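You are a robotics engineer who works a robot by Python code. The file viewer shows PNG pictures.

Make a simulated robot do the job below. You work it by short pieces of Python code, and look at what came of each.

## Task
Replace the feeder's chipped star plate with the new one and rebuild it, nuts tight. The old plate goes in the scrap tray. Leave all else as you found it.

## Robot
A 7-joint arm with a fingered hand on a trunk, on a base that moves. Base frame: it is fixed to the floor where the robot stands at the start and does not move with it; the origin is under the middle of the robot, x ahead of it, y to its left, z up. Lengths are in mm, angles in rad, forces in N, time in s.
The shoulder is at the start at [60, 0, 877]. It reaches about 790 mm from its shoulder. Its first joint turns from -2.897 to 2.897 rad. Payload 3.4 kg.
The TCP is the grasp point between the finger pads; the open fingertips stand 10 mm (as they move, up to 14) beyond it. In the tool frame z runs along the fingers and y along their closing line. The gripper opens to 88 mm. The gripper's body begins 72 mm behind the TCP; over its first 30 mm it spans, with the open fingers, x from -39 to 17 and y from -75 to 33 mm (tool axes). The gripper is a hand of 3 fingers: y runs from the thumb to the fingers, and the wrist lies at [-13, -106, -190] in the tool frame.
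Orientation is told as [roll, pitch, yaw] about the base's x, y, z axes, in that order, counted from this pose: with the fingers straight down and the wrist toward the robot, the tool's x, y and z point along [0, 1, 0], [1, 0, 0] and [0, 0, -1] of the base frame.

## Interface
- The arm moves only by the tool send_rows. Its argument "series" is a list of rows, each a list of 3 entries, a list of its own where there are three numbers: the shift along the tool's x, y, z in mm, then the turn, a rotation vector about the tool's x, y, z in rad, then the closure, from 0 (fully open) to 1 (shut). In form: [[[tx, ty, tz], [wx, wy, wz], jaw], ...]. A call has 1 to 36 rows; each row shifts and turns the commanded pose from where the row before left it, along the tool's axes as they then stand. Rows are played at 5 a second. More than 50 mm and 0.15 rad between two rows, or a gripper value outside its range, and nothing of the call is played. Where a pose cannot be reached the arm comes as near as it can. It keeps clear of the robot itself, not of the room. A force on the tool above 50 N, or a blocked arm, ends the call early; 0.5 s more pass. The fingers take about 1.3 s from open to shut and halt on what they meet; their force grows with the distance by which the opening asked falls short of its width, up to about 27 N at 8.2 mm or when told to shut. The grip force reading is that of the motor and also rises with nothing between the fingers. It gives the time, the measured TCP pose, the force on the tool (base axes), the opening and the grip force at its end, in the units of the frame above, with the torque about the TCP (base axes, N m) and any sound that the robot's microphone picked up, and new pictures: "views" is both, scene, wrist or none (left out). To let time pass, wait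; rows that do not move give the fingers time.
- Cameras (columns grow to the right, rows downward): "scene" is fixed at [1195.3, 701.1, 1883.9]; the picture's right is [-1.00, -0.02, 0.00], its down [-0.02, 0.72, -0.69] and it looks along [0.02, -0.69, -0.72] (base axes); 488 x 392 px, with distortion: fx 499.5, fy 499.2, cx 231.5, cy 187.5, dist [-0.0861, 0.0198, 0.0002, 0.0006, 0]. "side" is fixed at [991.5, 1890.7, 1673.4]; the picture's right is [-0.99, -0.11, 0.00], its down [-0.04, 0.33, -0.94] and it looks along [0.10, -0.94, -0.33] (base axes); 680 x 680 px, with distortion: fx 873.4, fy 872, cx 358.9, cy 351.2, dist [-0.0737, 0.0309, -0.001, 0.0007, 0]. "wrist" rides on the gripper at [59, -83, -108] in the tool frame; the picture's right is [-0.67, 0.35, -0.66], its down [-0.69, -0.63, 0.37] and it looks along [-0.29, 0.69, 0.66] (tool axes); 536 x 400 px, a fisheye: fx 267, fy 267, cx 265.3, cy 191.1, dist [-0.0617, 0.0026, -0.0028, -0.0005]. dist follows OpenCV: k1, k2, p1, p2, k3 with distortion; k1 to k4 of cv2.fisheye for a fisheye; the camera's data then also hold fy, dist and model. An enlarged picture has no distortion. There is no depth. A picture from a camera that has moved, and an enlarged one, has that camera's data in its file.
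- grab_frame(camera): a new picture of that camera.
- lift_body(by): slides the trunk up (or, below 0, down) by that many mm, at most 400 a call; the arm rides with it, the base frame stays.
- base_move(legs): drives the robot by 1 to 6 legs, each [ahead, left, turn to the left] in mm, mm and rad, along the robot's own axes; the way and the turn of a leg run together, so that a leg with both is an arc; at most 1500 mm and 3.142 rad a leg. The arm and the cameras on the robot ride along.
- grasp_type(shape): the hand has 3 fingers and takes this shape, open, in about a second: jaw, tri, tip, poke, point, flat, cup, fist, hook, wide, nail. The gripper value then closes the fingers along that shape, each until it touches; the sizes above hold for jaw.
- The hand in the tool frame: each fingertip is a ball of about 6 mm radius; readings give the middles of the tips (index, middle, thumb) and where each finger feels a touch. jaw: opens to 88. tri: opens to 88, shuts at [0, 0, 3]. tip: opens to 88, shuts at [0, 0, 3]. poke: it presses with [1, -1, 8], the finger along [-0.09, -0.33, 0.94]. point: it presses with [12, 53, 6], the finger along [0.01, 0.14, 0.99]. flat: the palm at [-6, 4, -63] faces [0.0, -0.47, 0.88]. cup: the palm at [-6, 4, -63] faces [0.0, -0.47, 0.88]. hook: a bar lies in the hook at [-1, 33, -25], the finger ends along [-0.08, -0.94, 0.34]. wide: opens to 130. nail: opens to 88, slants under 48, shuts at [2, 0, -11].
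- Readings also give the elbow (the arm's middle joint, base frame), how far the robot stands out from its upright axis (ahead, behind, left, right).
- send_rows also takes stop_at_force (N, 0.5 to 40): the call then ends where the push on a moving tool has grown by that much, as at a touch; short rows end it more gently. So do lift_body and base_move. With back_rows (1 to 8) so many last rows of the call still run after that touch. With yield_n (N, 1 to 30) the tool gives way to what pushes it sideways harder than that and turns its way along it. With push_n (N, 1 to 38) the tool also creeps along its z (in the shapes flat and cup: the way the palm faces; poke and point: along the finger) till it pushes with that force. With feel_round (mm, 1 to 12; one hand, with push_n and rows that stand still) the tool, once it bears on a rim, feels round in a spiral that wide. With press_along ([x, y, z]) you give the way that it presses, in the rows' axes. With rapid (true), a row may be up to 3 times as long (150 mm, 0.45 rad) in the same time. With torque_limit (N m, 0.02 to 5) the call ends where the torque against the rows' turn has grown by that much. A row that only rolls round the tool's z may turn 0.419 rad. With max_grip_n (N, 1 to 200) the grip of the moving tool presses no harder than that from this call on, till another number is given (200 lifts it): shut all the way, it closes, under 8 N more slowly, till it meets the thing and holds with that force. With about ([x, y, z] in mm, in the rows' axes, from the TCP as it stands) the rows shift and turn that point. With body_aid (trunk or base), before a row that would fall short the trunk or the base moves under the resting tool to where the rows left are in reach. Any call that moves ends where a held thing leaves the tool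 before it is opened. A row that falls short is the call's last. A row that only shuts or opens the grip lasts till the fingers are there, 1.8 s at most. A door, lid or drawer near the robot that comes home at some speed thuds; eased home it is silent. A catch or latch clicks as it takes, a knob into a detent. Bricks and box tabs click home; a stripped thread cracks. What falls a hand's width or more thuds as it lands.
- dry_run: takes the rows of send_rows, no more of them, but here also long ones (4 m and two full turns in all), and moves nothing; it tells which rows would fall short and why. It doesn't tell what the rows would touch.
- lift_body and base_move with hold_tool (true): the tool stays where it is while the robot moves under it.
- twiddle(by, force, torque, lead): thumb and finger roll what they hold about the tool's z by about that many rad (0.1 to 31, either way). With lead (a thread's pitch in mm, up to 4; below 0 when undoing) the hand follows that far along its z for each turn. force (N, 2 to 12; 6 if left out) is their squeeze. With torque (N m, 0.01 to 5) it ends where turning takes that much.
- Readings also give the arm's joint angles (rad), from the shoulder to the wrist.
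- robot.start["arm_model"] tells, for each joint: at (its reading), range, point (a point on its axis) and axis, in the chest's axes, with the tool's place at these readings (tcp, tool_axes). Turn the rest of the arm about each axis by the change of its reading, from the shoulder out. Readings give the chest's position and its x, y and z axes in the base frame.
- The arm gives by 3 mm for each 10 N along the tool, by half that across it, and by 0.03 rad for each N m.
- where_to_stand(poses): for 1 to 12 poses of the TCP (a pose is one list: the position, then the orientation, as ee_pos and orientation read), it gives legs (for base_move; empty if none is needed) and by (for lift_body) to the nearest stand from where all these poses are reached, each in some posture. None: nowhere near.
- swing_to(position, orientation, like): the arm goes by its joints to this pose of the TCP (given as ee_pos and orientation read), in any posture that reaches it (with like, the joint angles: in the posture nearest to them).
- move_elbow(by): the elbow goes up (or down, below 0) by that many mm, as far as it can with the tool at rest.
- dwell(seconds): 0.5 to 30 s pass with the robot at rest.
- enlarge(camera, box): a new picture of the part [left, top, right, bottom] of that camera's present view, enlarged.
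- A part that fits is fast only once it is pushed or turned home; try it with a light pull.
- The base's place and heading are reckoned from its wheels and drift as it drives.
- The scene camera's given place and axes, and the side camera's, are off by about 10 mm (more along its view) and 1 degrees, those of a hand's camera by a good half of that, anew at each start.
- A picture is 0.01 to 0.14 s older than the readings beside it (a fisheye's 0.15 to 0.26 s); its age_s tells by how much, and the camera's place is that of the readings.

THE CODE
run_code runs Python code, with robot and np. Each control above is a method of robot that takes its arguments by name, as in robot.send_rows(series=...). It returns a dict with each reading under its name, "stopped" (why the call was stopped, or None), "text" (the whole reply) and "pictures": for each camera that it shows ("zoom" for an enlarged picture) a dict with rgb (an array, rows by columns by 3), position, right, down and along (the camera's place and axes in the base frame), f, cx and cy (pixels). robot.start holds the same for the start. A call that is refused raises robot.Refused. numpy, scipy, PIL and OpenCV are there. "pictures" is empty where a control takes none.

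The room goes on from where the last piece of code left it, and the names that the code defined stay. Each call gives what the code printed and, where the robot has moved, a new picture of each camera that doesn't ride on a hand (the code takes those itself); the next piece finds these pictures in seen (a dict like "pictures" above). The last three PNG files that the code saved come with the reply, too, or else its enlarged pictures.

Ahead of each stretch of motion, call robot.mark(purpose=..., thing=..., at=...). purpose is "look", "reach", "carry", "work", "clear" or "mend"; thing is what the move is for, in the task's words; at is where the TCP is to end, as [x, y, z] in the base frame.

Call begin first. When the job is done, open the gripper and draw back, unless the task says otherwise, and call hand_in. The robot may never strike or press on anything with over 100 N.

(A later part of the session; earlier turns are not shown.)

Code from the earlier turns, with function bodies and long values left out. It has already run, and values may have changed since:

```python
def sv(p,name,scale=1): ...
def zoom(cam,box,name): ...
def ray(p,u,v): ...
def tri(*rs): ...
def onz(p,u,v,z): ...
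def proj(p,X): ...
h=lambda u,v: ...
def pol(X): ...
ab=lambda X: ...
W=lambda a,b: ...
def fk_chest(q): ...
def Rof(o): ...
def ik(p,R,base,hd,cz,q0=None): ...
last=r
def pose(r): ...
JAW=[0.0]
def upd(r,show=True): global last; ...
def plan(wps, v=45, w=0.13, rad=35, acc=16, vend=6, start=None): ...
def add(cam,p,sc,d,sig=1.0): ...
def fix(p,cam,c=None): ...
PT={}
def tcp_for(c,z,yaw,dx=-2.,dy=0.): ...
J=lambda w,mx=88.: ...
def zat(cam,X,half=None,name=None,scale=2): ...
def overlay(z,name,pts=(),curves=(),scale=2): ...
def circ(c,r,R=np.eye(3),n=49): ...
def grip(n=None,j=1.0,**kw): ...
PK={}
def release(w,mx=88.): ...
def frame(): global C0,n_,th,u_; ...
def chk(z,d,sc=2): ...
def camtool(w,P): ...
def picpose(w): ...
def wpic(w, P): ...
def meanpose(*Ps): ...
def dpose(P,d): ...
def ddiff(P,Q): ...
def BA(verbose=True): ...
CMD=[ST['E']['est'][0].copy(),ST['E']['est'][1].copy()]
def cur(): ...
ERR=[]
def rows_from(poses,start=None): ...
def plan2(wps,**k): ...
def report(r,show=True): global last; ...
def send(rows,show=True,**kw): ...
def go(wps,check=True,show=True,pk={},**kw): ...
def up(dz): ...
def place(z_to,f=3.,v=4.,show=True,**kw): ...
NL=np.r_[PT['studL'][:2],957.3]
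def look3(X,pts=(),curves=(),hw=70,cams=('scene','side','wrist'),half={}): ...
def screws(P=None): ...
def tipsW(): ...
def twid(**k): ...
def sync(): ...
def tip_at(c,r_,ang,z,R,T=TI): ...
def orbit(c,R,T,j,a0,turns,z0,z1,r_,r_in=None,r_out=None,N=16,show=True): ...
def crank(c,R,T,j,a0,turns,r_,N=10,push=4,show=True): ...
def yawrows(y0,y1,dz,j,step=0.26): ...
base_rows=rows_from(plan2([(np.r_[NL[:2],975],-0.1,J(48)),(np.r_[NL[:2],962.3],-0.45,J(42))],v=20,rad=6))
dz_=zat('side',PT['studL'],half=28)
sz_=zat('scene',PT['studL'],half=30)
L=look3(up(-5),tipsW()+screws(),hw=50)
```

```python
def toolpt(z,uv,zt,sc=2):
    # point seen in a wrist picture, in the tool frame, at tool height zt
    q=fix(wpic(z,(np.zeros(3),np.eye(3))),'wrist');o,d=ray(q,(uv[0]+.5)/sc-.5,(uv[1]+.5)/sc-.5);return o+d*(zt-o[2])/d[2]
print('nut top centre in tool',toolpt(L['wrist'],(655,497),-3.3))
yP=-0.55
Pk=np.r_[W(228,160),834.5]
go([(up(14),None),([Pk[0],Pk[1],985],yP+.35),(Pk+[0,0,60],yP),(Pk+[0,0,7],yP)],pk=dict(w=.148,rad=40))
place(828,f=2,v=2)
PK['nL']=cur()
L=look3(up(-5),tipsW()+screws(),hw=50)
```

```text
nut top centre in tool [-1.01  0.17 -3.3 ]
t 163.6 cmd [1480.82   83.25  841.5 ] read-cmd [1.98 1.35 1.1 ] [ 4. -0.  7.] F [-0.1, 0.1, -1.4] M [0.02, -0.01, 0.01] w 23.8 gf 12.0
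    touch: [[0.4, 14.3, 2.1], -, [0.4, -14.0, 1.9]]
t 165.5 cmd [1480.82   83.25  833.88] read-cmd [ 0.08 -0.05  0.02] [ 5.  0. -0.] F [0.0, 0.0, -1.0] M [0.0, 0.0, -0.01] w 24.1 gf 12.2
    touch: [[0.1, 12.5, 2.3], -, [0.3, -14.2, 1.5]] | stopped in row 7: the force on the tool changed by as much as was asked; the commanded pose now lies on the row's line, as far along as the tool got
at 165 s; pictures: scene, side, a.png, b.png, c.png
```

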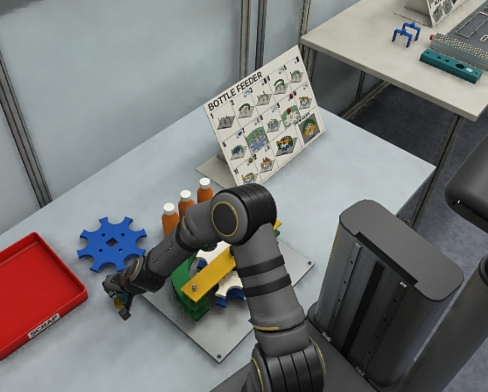

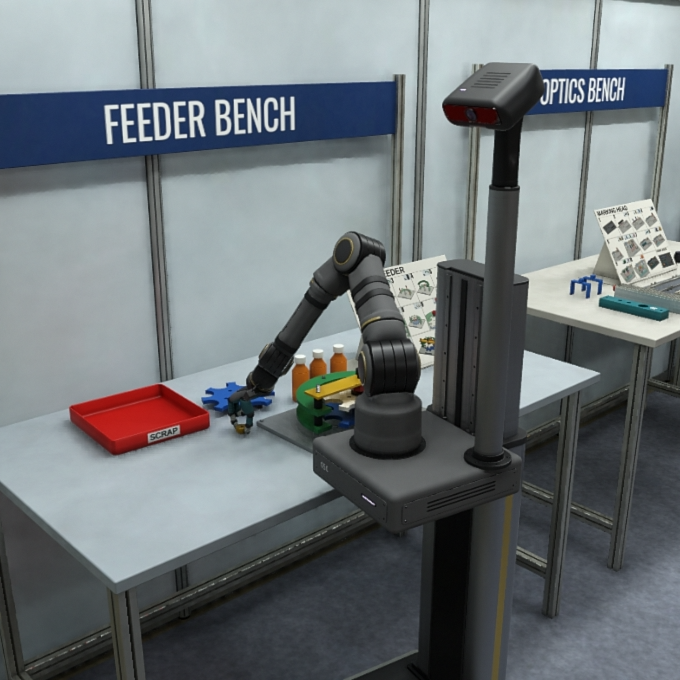

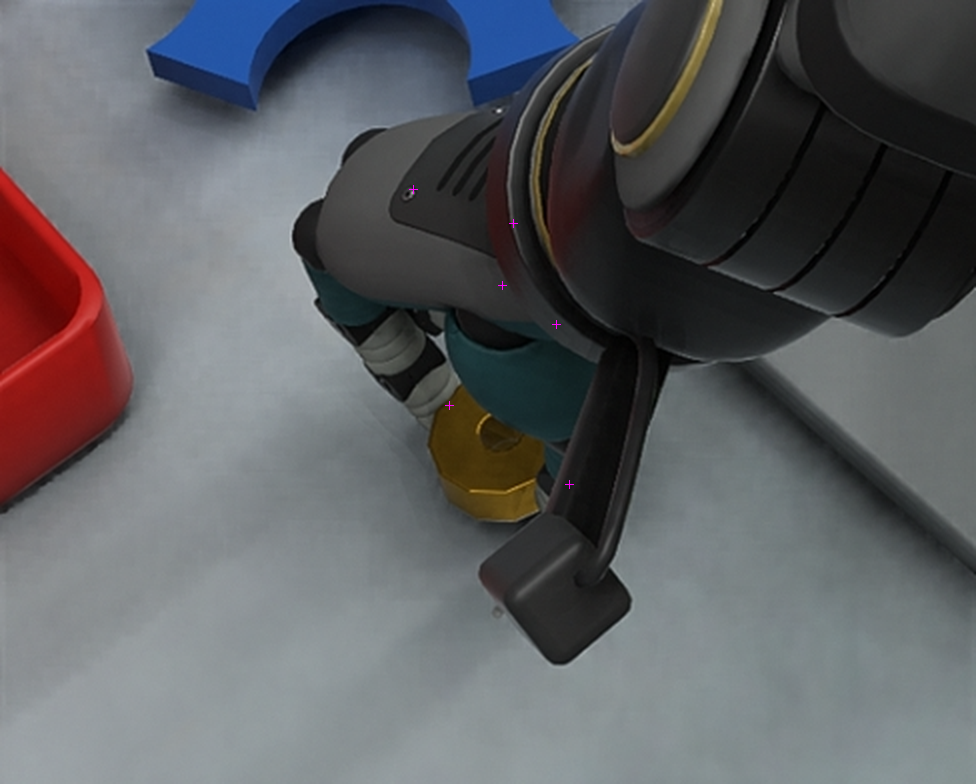

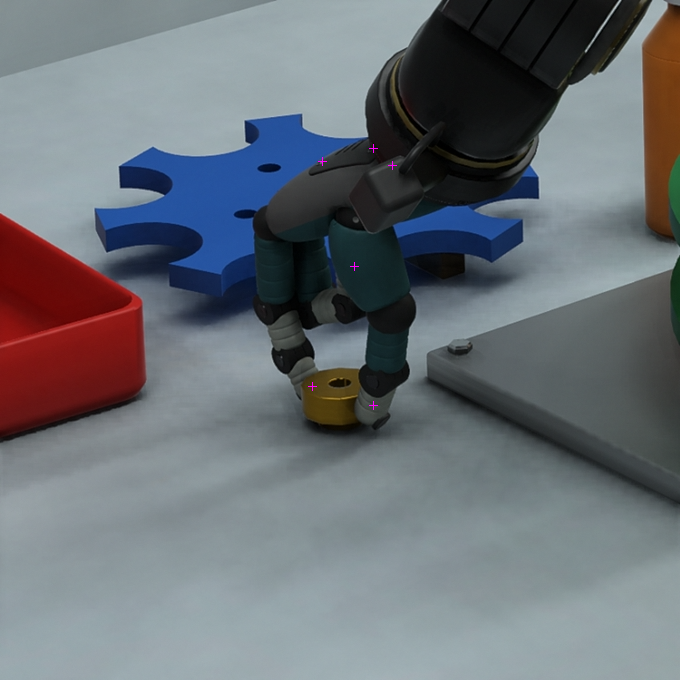

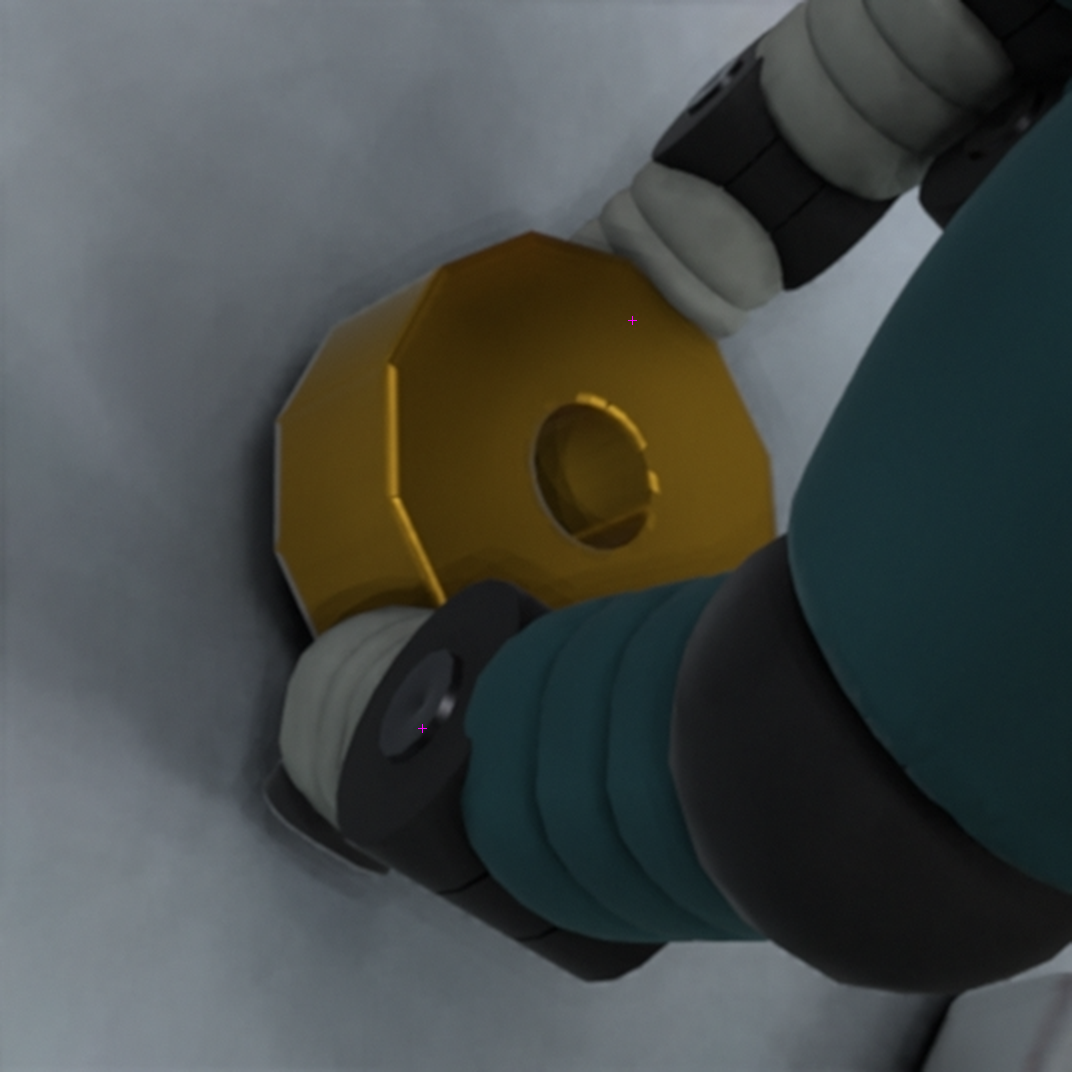

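```python
NR=np.r_[PT['studR'][:2],956.3]
def longrows(wps):
    return rows_from([(np.array(p,float),Rof([0,0,y]) if np.isscalar(y) else y,j) for p,y,j in wps])
for y0,y1 in ((-3.6,-1.0),(-3.9,-1.2),(-3.2,-0.6),(-3.0,-0.2),(-4.3,-1.2)):
    rows=longrows([(up(160),yP,.5),(NR+[0,0,50],(yP+y0)/2,.5),(NR+[0,0,30],y0,.5),(NR,y0,.5)])+yawrows(y0,y1,1,1.,step=.3)
    print(y0,y1,robot.dry_run(series=rows)['text'].split('fingertips')[0])
print(last['joint angles'])
b_=last['robot x, y, heading']
for y in (-3.9,-3.3,-2.7,-2.1,-1.5,-1.0): print(y,ik(NR,Rof([0,0,y]),b_[:2],b_[2],1104,np.array([2.2,0.3,0,1.9,0,.6,0]))[0])
```

```text
-3.6 -1.0 every row is in reach

-3.9 -1.2 every row is in reach

-3.2 -0.6 every row is in reach

-3.0 -0.2 every row is in reach

-4.3 -1.2 every row is in reach

[1.943, 0.768, 0.597, 2.042, 0.723, -0.274, -1.133]
-3.9 [ 2.07  0.87 -0.    1.14 -0.36  1.67  2.58]
-3.3 [ 2.01  0.65 -0.    1.51 -0.6   1.33  2.24]
-2.7 [ 2.01  0.45 -0.    1.84 -0.84  0.92  1.94]
-2.1 [ 2.11  0.29 -0.    2.07 -1.03  0.46  1.56]
-1.5 [ 2.29  0.26  0.    2.12  0.47  0.13 -0.54]
-1.0 [ 2.42  0.34  0.    2.    1.    0.5  -1.56]
at 165 s; pictures: scene, side
```

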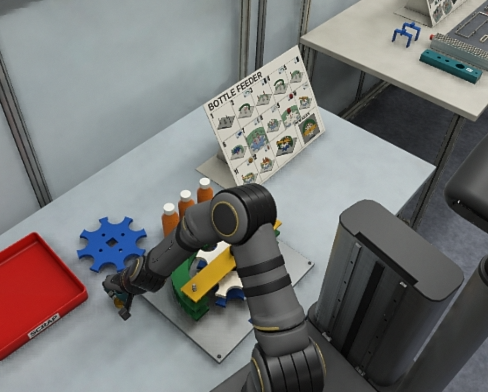

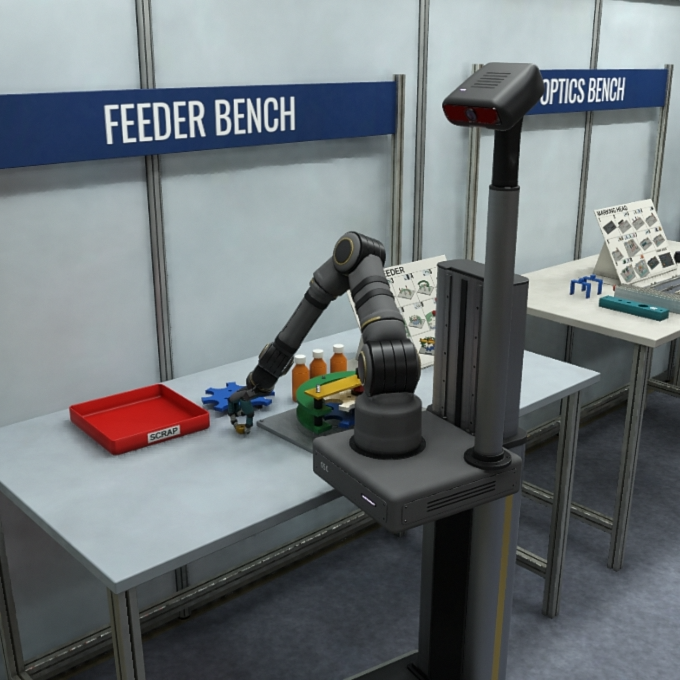

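```python
robot.mark(purpose="clear",thing="left brass nut",at=up(60).tolist())
release(42)
robot.mark(purpose="reach",thing="right brass nut",at=NR.tolist())
go([(up(50),yP),(np.r_[W(200,130),1010],-1.1),(NR+[0,0,55],-2.85),(NR+[0,0,22],-3.0),(NR,-3.0)],pk=dict(w=.148,rad=35))
print(last['joint angles'],last['trunk travel left (down, up)'])
L=look3(NR,tipsW()+screws()+[PT['studR']],cams=('scene','wrist'),hw=55)
```

```text
t 172.2 cmd [1128.51  -88.97  956.3 ] read-cmd [-0.11  0.17 -0.5 ] [ 4. -1.  3.] F [-0.1, 0.4, -0.3] M [-0.02, -0.08, -0.03] w 42.2 gf 0.1
[1.058, 1.318, -1.501, 1.684, 0.749, 1.143, 1.122] [-576.0, 14.0]
at 172 s; pictures: scene, side, a.png, b.png
```

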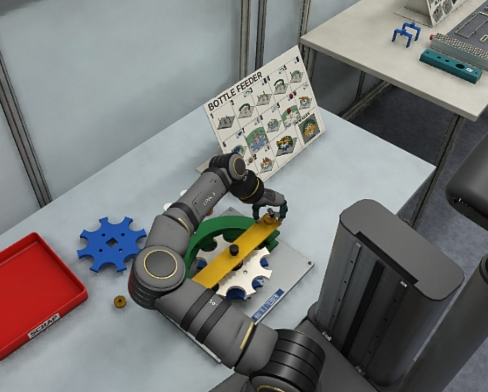

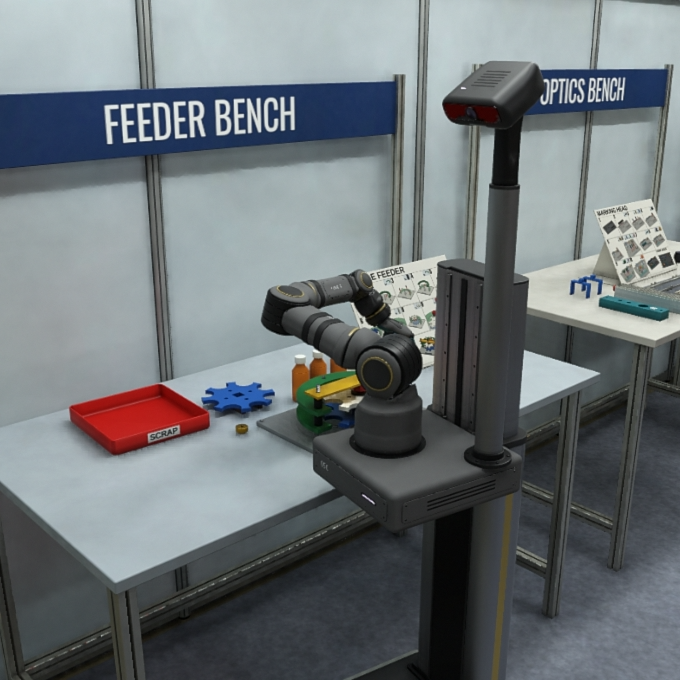

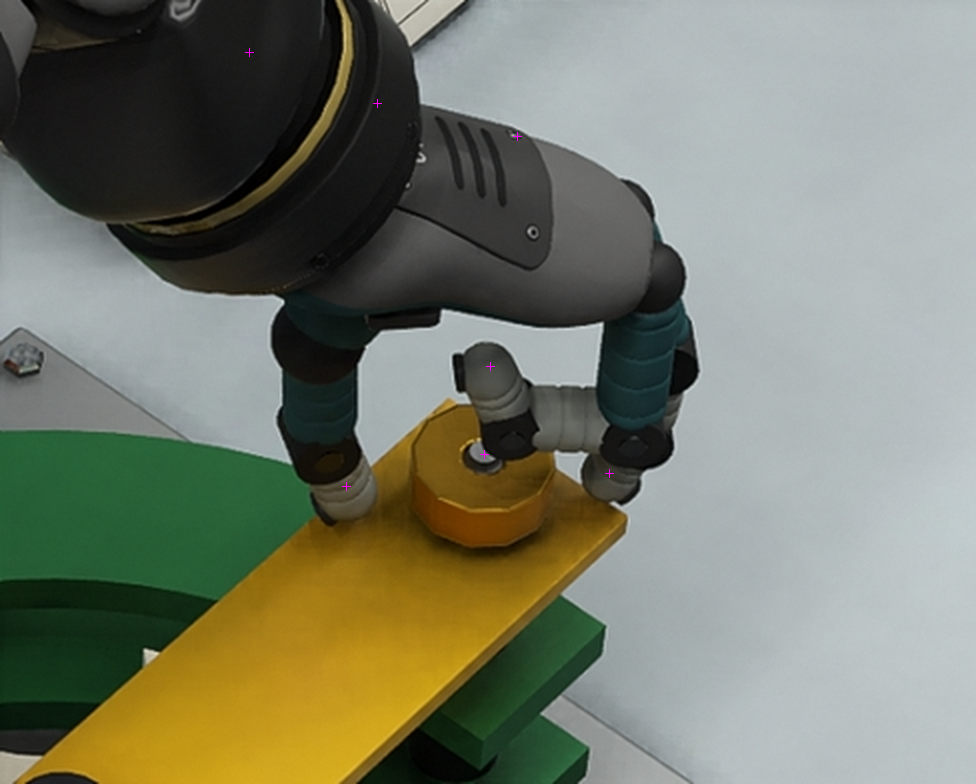

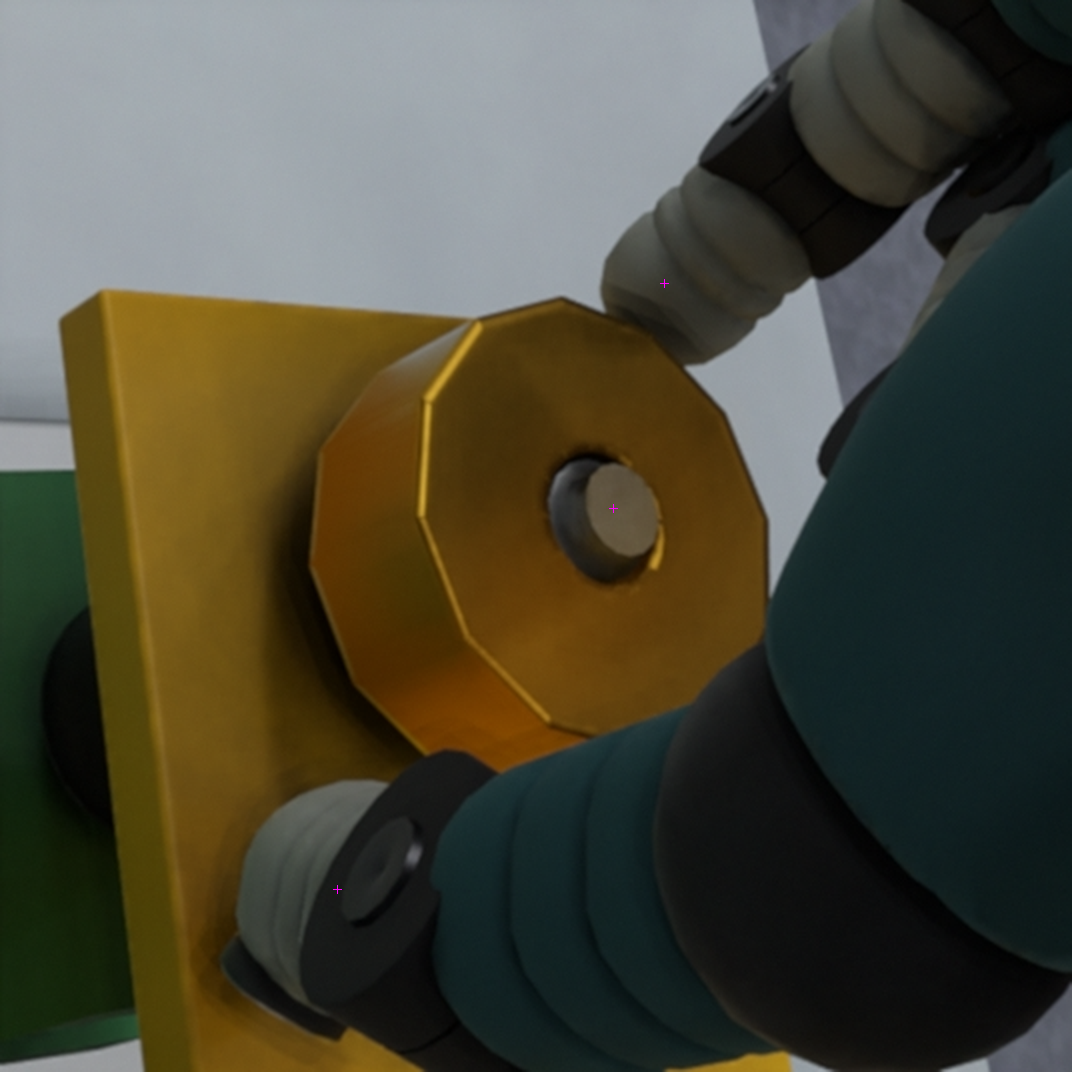

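```python
robot.mark(purpose="work",thing="right brass nut",at=(NR+[0,0,6]).tolist())
grip(20)
def wnut(name=None,half=50):
    w=robot.enlarge(camera='wrist',box=[200,185,300,285])['pictures']['zoom']
    if name: sv(w,name)
    return w
w0=wnut('a.png')
for i in range(6):
    r=send([[[0,0,0],[0,0,-0.07],1.]],False);print(r['orientation'][2],r['moment'],r['ft_force'],r['fingertips'][0],r['fingertips'][2],r['gripper_force'])
    if i>1 and abs(r['moment'][2])<0.05: break
w1=wnut('b.png')
def yaw(): return np.arctan2(CMD[1][1,1],CMD[1][0,1])
send(yawrows(yaw(),-1.4,0.3,1.,step=.22));print(last['elbow'],last['joint angles'],last['trunk travel left (down, up)'])
w2=wnut('c.png')
```

```text
t 174.0 cmd [1128.51  -88.97  956.3 ] read-cmd [0.69 0.87 0.1 ] [ 4. -1.  1.] F [-0.4, 2.7, -0.2] M [0.02, 0.01, -0.12] w 26.0 gf 20.2
    mean force: [0.13, 0.4, -0.2] | touch: [[8.9, 12.2, 3.1], -, [1.3, -14.6, 2.4]]
   tips [[9.5, 15.3, 2.7], [-6.7, -2.8, -46.1], [-0.3, -18.6, 1.8]]
-2.924 [-0.02, 0.06, 0.15] [-1.2, -10.2, 0.4] [0.7, 14.8, 3.1] [4.8, -16.7, 1.8] 20.8
-2.851 [-0.04, 0.04, 0.11] [0.5, -11.9, -0.1] [0.3, 15.5, 2.9] [6.3, -15.0, 2.3] 20.3
-2.787 [-0.02, 0.04, -0.02] [1.4, -9.9, -0.2] [0.3, 15.5, 2.9] [6.3, -15.0, 2.3] 19.8
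t 178.5 cmd [1128.51  -88.97  956.6 ] read-cmd [ 6.09 -5.13  0.7 ] [-0. -5. 11.] F [15.4, -15.0, -0.9] M [-0.03, -0.01, 0.06] w 10.9 gf 20.0
    touch: [[-0.3, 6.8, 1.8], -, [5.0, 4.1, -2.1]]
[1135.4, 248.9, 1344.3] [1.937, 0.288, -0.396, 2.101, 1.093, 0.265, -1.197] [-576.0, 14.0]
at 178 s; pictures: scene, side, a.png, b.png, c.png
```

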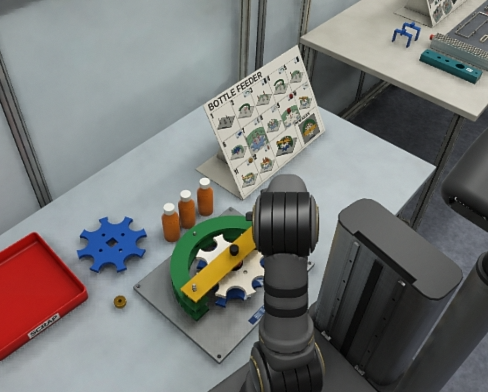

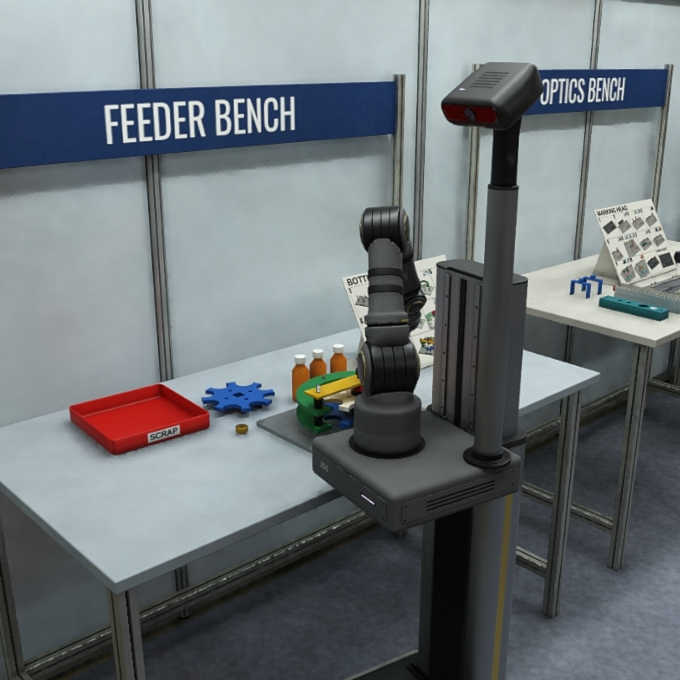

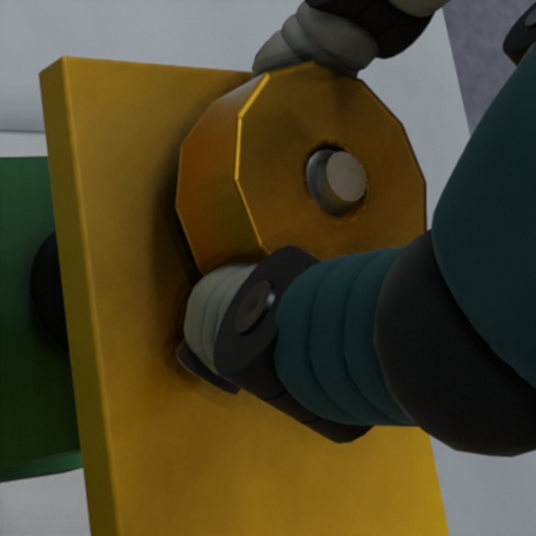

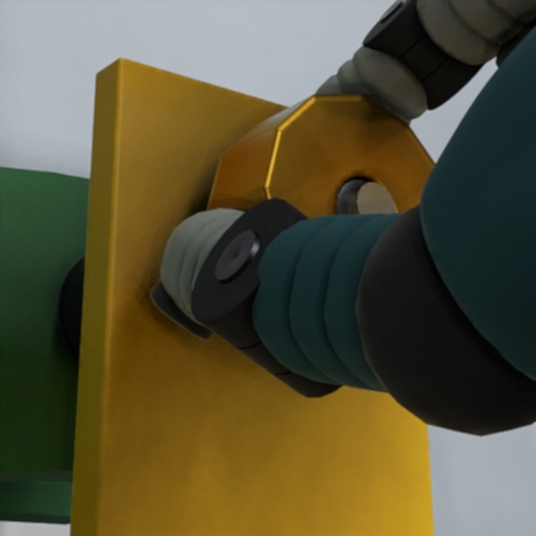

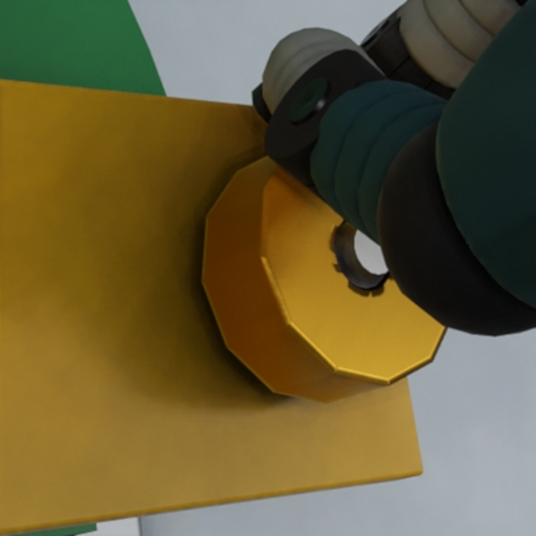

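```python
robot.mark(purpose="mend",thing="right brass nut",at=NR.tolist())
p0=CMD[0].copy();R=CMD[1]
send(rows_from([(p0+[6,-3,0],R,J(14)),(p0+[9,-2,0],R,J(30)),(p0+[7,-1,0],R,J(44)),(p0+[3,0,0],R,J(46)),(p0,R,J(44)),(p0,R,J(44))]),max_grip_n=11)
print(last['fingertips'])
L=look3(NR,tipsW()+screws()+[PT['studR']],cams=('wrist',),hw=55)
```

```text
t 180.2 cmd [1128.51  -88.97  956.6 ] read-cmd [-0.11  0.07 -1.  ] [ 1. -4.  5.] F [0.3, 0.4, -0.3] M [-0.04, 0.02, -0.01] w 54.0 gf 0.1
[[0.1, 28.0, 3.1], [-8.4, -2.8, -40.2], [-2.1, -36.2, 2.3]]
at 180 s; pictures: scene, side, a.png
```

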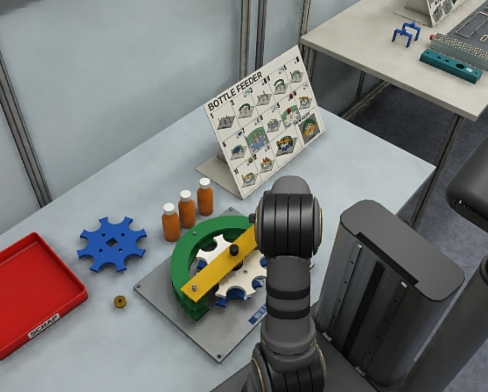

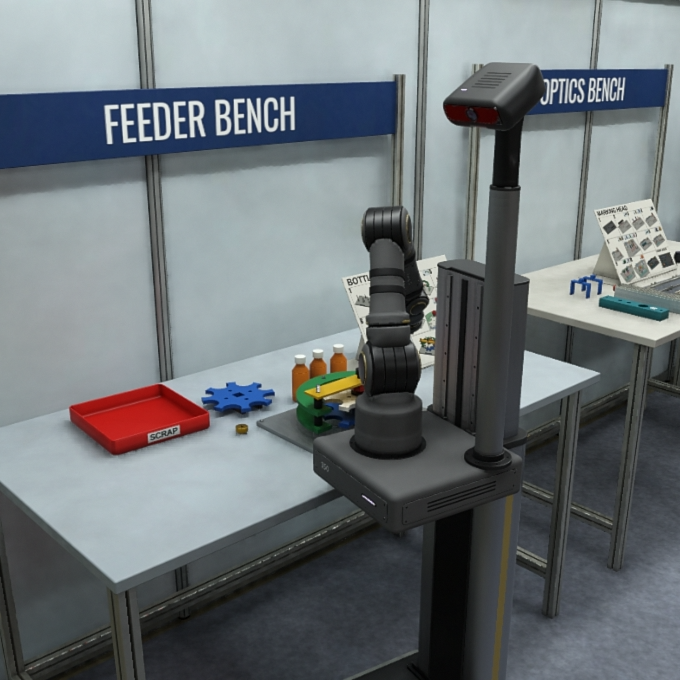

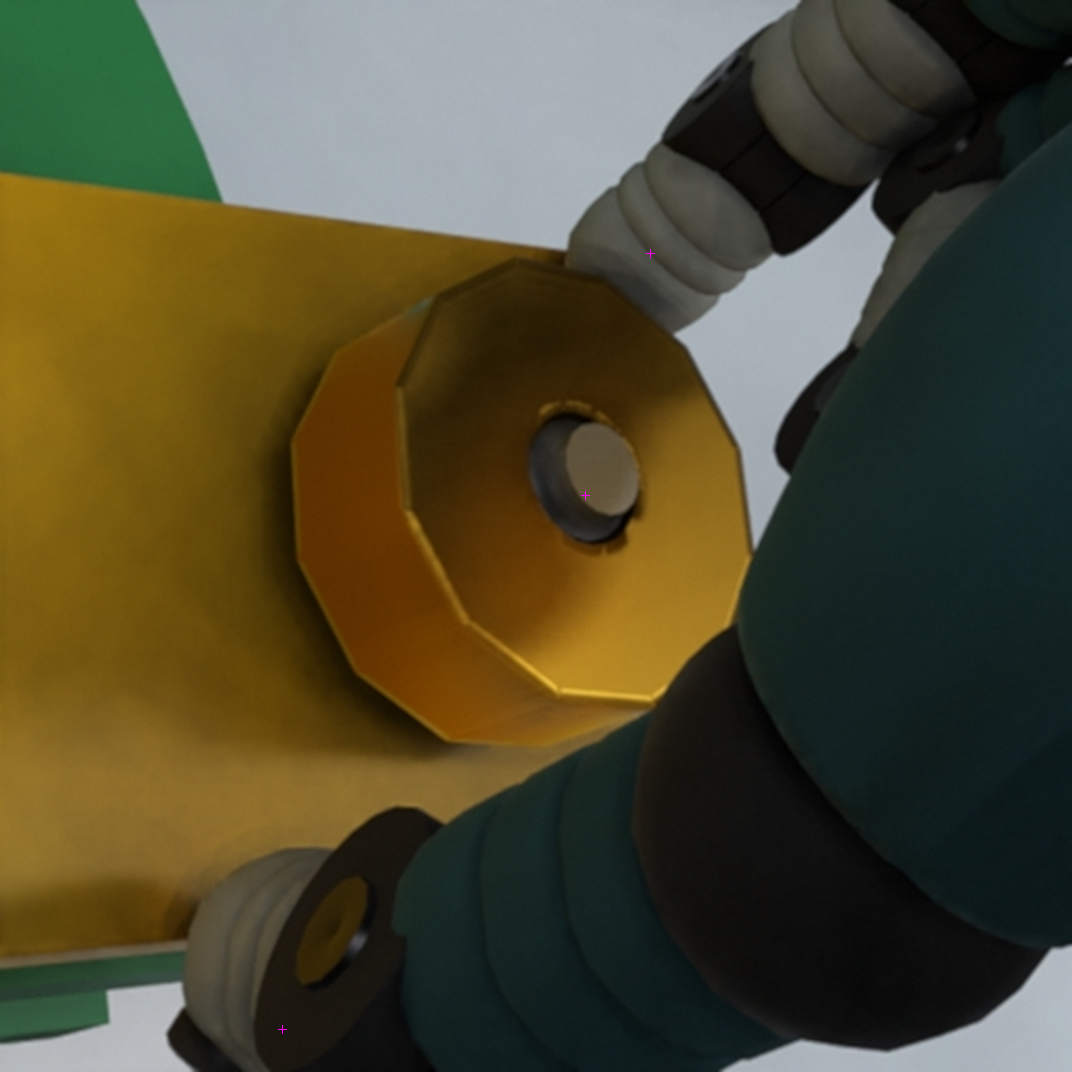

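```python
robot.mark(purpose="work",thing="right brass nut",at=(NR+[0,0,6]).tolist())
def stroke(y_from,y_to,z_grip,dz,wopen=38,wshut=16,n=10,back=True,step=.24,**kw):
    if back:
        j=J(wopen);rows=([[[0,0,0],[0,0,0],j]] if JAW[0]>j+.05 else [])+yawrows(yaw_u(y_to),y_from,z_grip-CMD[0][2],j,step=.32)
        r=send(rows,False)
        if r['stopped']: return r
    e0=last['elbow']
    r=send([[[0,0,0],[0,0,0],J(wshut)]]+yawrows(y_from,y_to,dz,J(wshut),step=step),False,max_grip_n=n,**kw)
    print('t',r['time'],'z',round(CMD[0][2],1),'e',ERR[-1][:3],'F',r['ft_force'],'M',r['moment'][2],'w',r['gripper_width'],'gf',r['gripper_force'],'tips',r['fingertips'][0],r['fingertips'][2],'elb',e0[2],'trunk',r['trunk travel left (down, up)'][1],'LEANT' if 'leant' in r['text'] else '')
    return r
def yaw_u(ref):
    y=yaw();return y+2*np.pi*np.round((ref-y)/(2*np.pi))
r=stroke(-3.9,-1.4,956.6,0.5)
wnut('a.png')
```

```text
t 186.5 z 957.1 e [ 0.59 -0.03 -2.7 ] F [5.5, -0.6, 0.1] M -0.05 w 26.5 gf 10.0 tips [0.7, 17.6, 2.8] [-1.1, -16.8, 2.1] elb 1152.4 trunk 14.0
at 187 s; pictures: scene, side, a.png
```

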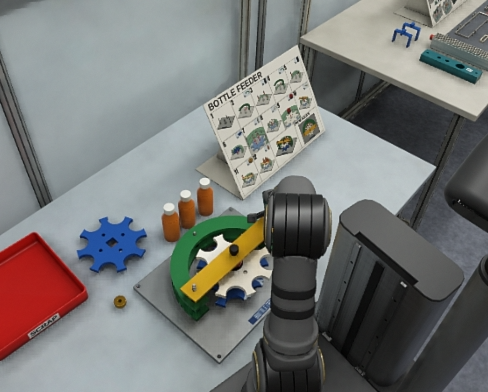

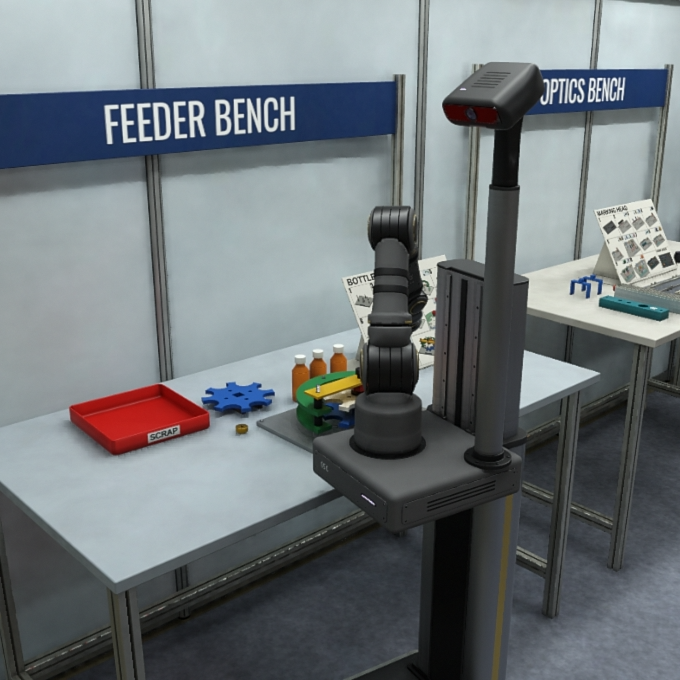

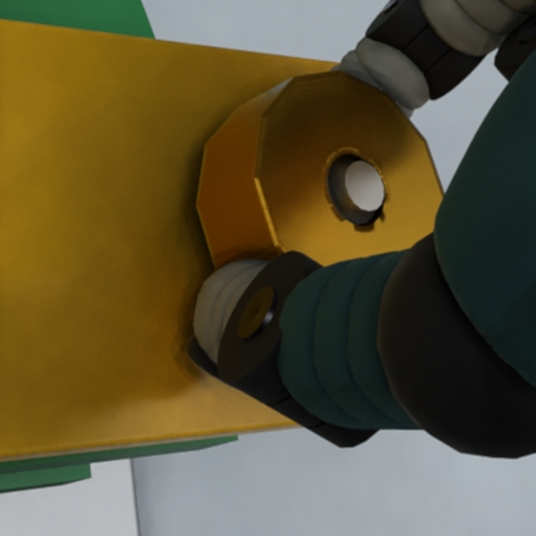

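```python
def okgrip(r): return not r['stopped'] and abs(r['fingertips'][0][0])<4.5 and abs(r['fingertips'][2][0])<4.5 and np.hypot(*r['ft_force'][:2])<10 and 'leant' not in r['text']
zg=958.2
for k in range(8):
    r=stroke(-3.95,-1.55,zg,0.5);zg+=0.48
    if not okgrip(r): print('check');break
wnut('a.png')
```

```text
t 194.1 z 958.7 e [ 0.99  0.27 -2.2 ] F [1.3, -0.9, 0.2] M -0.01 w 24.7 gf 9.9 tips [0.4, 17.2, 2.5] [-0.2, -16.5, 2.1] elb 1158.0 trunk 14.0 
t 201.2 z 959.2 e [ 0.49 -1.63 -2.28] F [0.9, -2.9, -0.2] M -0.01 w 22.5 gf 10.0 tips [-0.2, 17.0, 2.7] [1.1, -18.4, 2.3] elb 1161.7 trunk 14.0 
t 208.7 z 959.7 e [-0.51 -0.63 -1.66] F [1.5, -2.1, 1.3] M -0.07 w 23.5 gf 9.7 tips [1.2, 17.2, 3.1] [0.6, -18.2, 2.7] elb 1178.4 trunk 14.0 
t 215.9 z 960.1 e [ 0.49 -0.73 -1.84] F [0.1, -1.7, 0.3] M -0.02 w 22.4 gf 10.2 tips [0.3, 17.8, 2.6] [0.8, -17.5, 2.3] elb 1186.9 trunk 14.0 
t 223.2 z 960.6 e [ 1.59 -0.73 -1.12] F [1.6, -3.4, -0.2] M -0.04 w 21.1 gf 9.9 tips [0.1, 16.4, 4.4] [1.1, -18.7, 1.5] elb 1201.0 trunk 14.0 
t 230.6 z 961.1 e [-0.51 -0.23 -2.6 ] F [1.1, -1.4, 0.5] M -0.07 w 24.4 gf 9.2 tips [-0.8, 16.9, 2.9] [0.9, -18.3, 1.3] elb 1212.2 trunk 14.0 
t 237.9 z 961.6 e [ 0.79 -0.93 -1.18] F [0.6, -2.7, -0.6] M -0.03 w 23.4 gf 9.7 tips [1.4, 16.6, 3.7] [0.4, -17.5, 2.4] elb 1221.1 trunk 14.0 
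t 245.2 z 962.1 e [-0.11 -1.13 -1.76] F [-0.7, 0.9, -0.6] M -0.05 w 22.5 gf 9.8 tips [0.2, 16.1, 4.1] [2.0, -18.4, 1.0] elb 1228.5 trunk 14.0
at 245 s; pictures: scene, side, a.png
```

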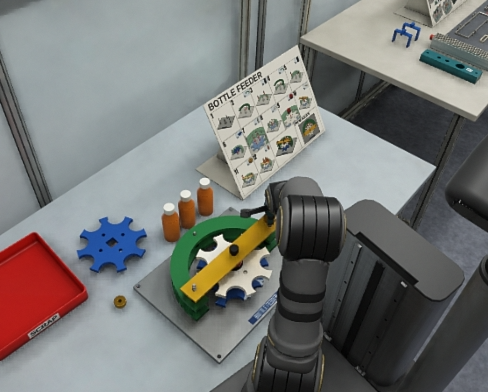

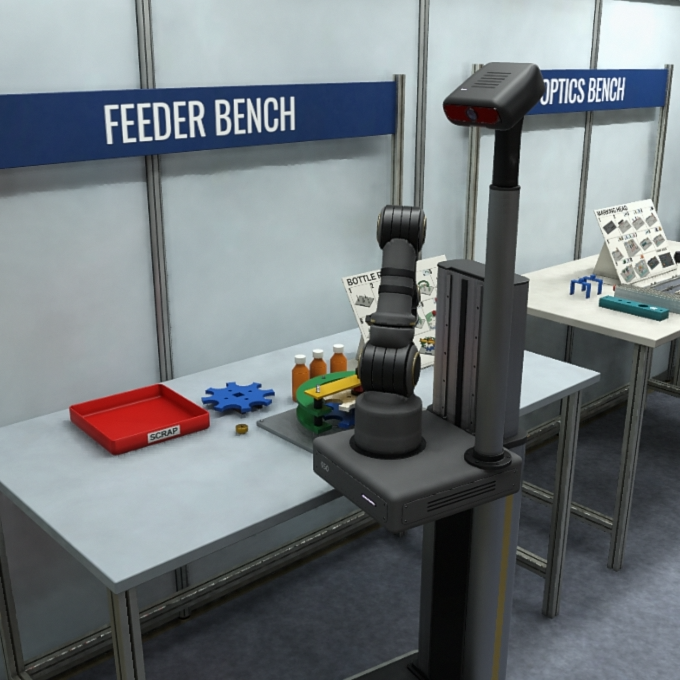

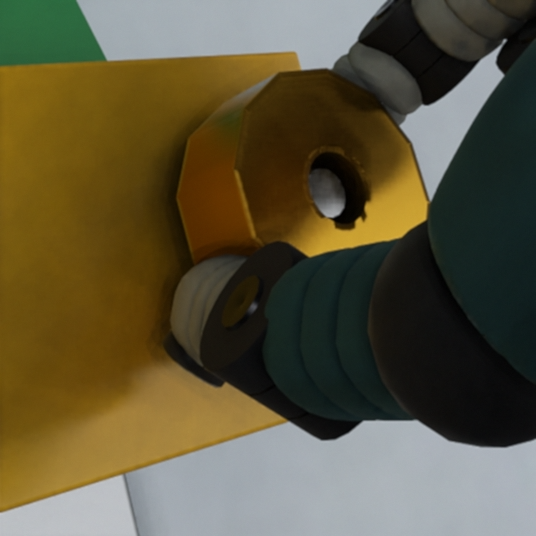

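```python
r=stroke(-3.95,-1.55,zg+.3,2.5)
if okgrip(r) and r['ft_force'][2]>-2:
    r=place(986,f=4,v=5)
L=look3(up(-5),tipsW()+screws()+[PT['studR']],cams=('wrist',),hw=55)
```

```text
t 252.3 z 964.8 e [-1.21  0.27 -3.34] F [2.2, -2.0, -3.8] M -0.07 w 23.1 gf 10.1 tips [0.7, 17.5, 2.5] [0.9, -17.8, 2.4] elb 1233.6 trunk 14.0
at 252 s; pictures: scene, side, a.png
```

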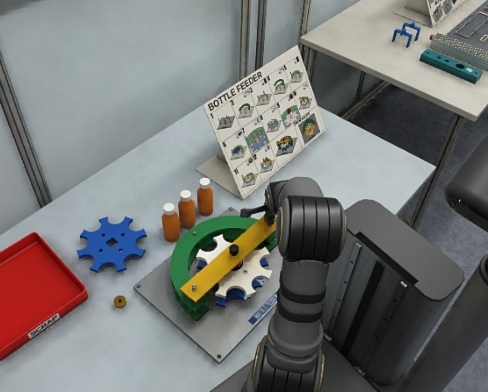

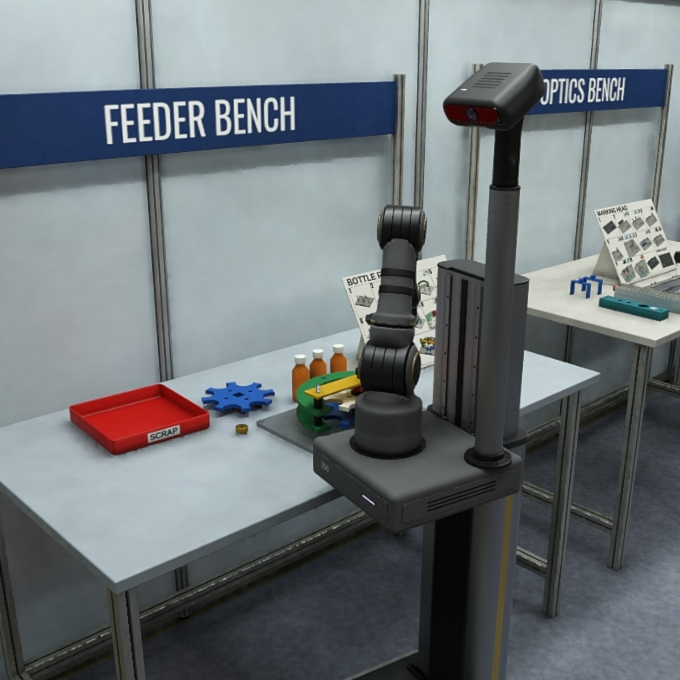

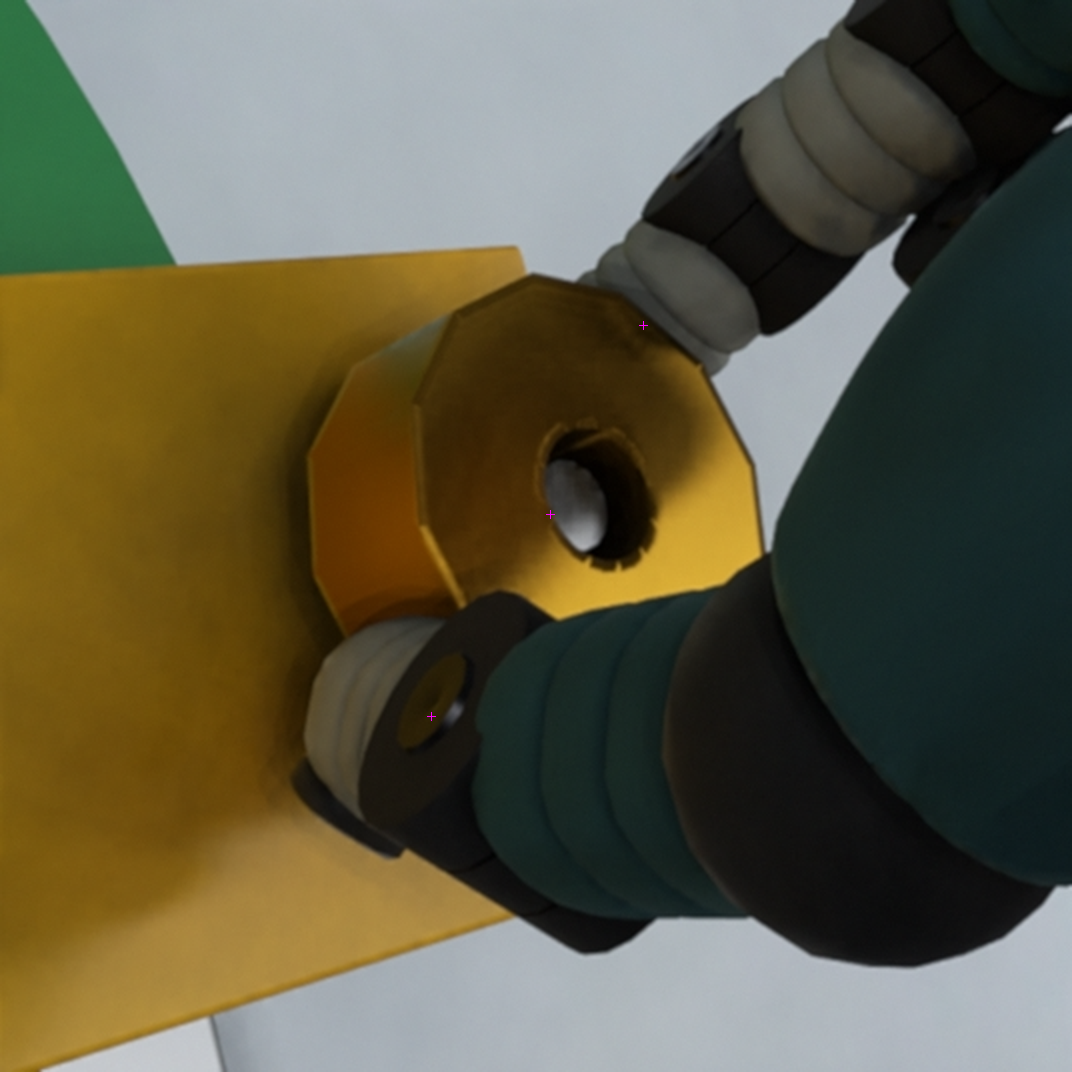

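```python
for k in range(2):
    zg+=.5
    r=stroke(-3.95,-1.55,zg+.3,2.5)
    if not okgrip(r): break
    if r['ft_force'][2]>-2:
        r=place(987,f=4,v=5)
        break
L=look3(up(-5),tipsW()+screws()+[PT['studR']],cams=('wrist',),hw=55)
```

```text
t 260.5 z 965.3 e [-0.51 -0.73 -1.34] F [0.6, -1.3, -1.2] M 0.02 w 23.2 gf 9.8 tips [1.1, 17.2, 2.7] [0.9, -17.8, 1.2] elb 1232.1 trunk 14.0 
t 262.1 cmd [1128.51  -88.97  987.  ] read-cmd [ 0.49 -0.63 -2.1 ] [-4. -0. -6.] F [0.3, 0.2, -1.0] M [-0.01, 0.0, -0.04] w 23.2 gf 10.0
    touch: [[1.4, 12.9, 3.4], -, [-0.7, -14.4, 1.5]]
at 262 s; pictures: scene, side, a.png
```

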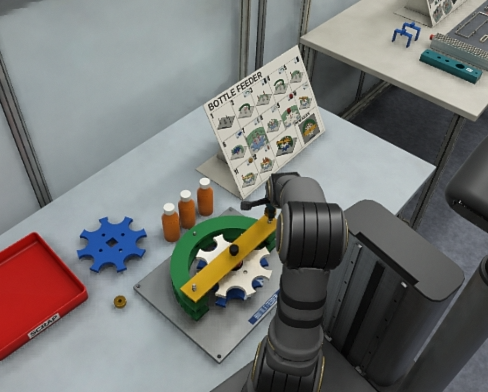

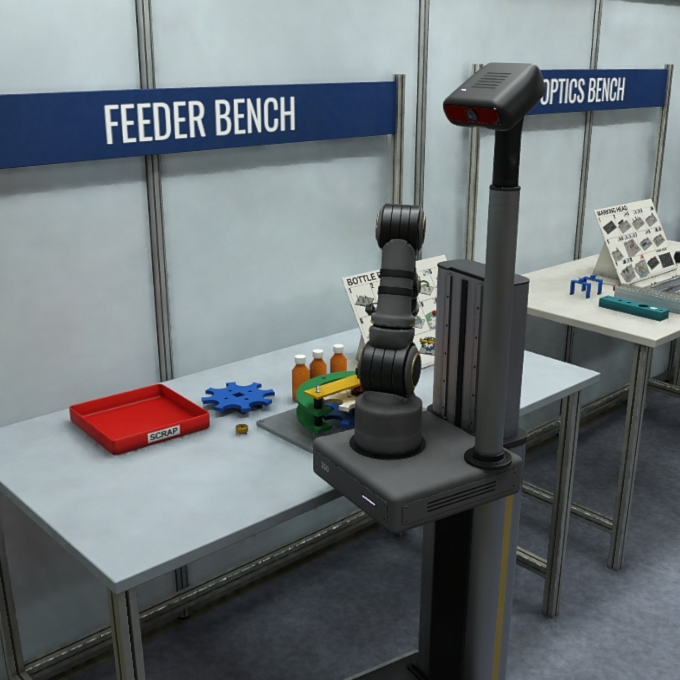

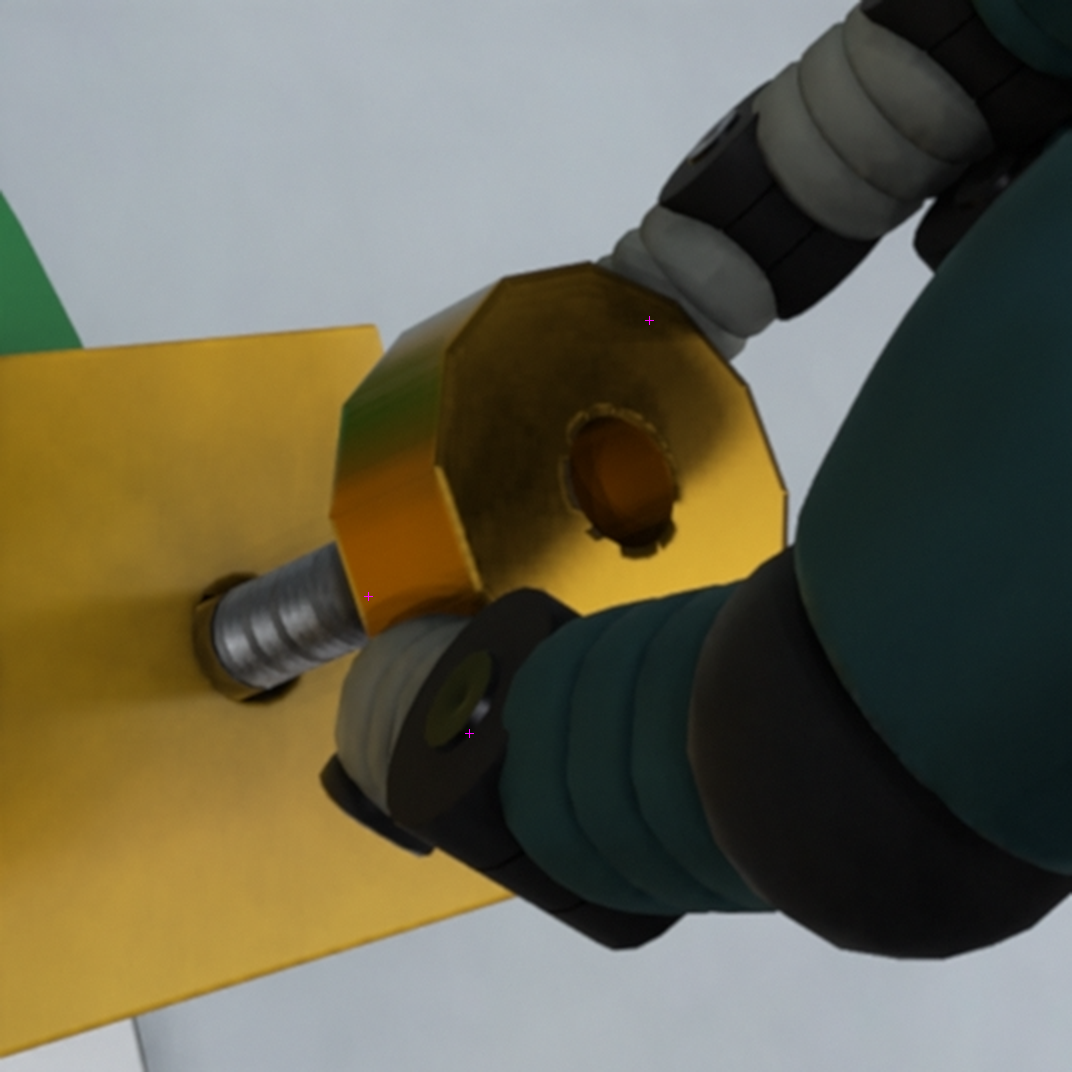

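```python
print(np.array(ERR[-24:]).mean(0)*[1,1,1,1e3,1e3,1e3])
CMD[0]+=np.array([0,0,-1.2])
Pk=np.r_[W(285,160),834.]
robot.mark(purpose="carry",thing="right brass nut",at=Pk.tolist())
go([(up(22),None),(np.r_[W(170,110),1003],-0.9),(Pk+[0,0,90],yP),(Pk+[0,0,7],yP)],pk=dict(w=.148,rad=45))
place(827,f=2,v=2)
PK['nR']=cur();print(last['elbow'],last['joint angles'])
L=look3(up(-5),tipsW()+screws(),cams=('scene','side'))
```

```text
[ 0.13 -0.58 -1.99 -1.94  2.89  1.58]
t 265.6 cmd [1517.36  126.99  841.  ] read-cmd [ 1.74 -0.49 -1.1 ] [ 6.  2. -4.] F [-1.4, 0.0, -0.4] M [-0.01, -0.01, 0.01] w 22.7 gf 10.3
    touch: [[1.0, 14.3, 2.6], -, [1.6, -13.9, 1.4]]
t 267.5 cmd [1517.36  126.99  832.51] read-cmd [-0.16 -1.59 -0.01] [ 6.  2. -4.] F [0.2, -0.2, 0.2] M [-0.02, 0.01, -0.01] w 22.7 gf 10.5
    touch: [[1.0, 12.9, 3.5], -, [1.8, -14.1, 2.0]] | stopped in row 7: the force on the tool changed by as much as was asked; the commanded pose now lies on the row's line, as far along as the tool got
[1230.1, 182.1, 1268.7] [1.761, 0.778, 0.578, 2.014, -2.271, 0.347, 1.998]
at 268 s; pictures: scene, side, a.png, b.png
```

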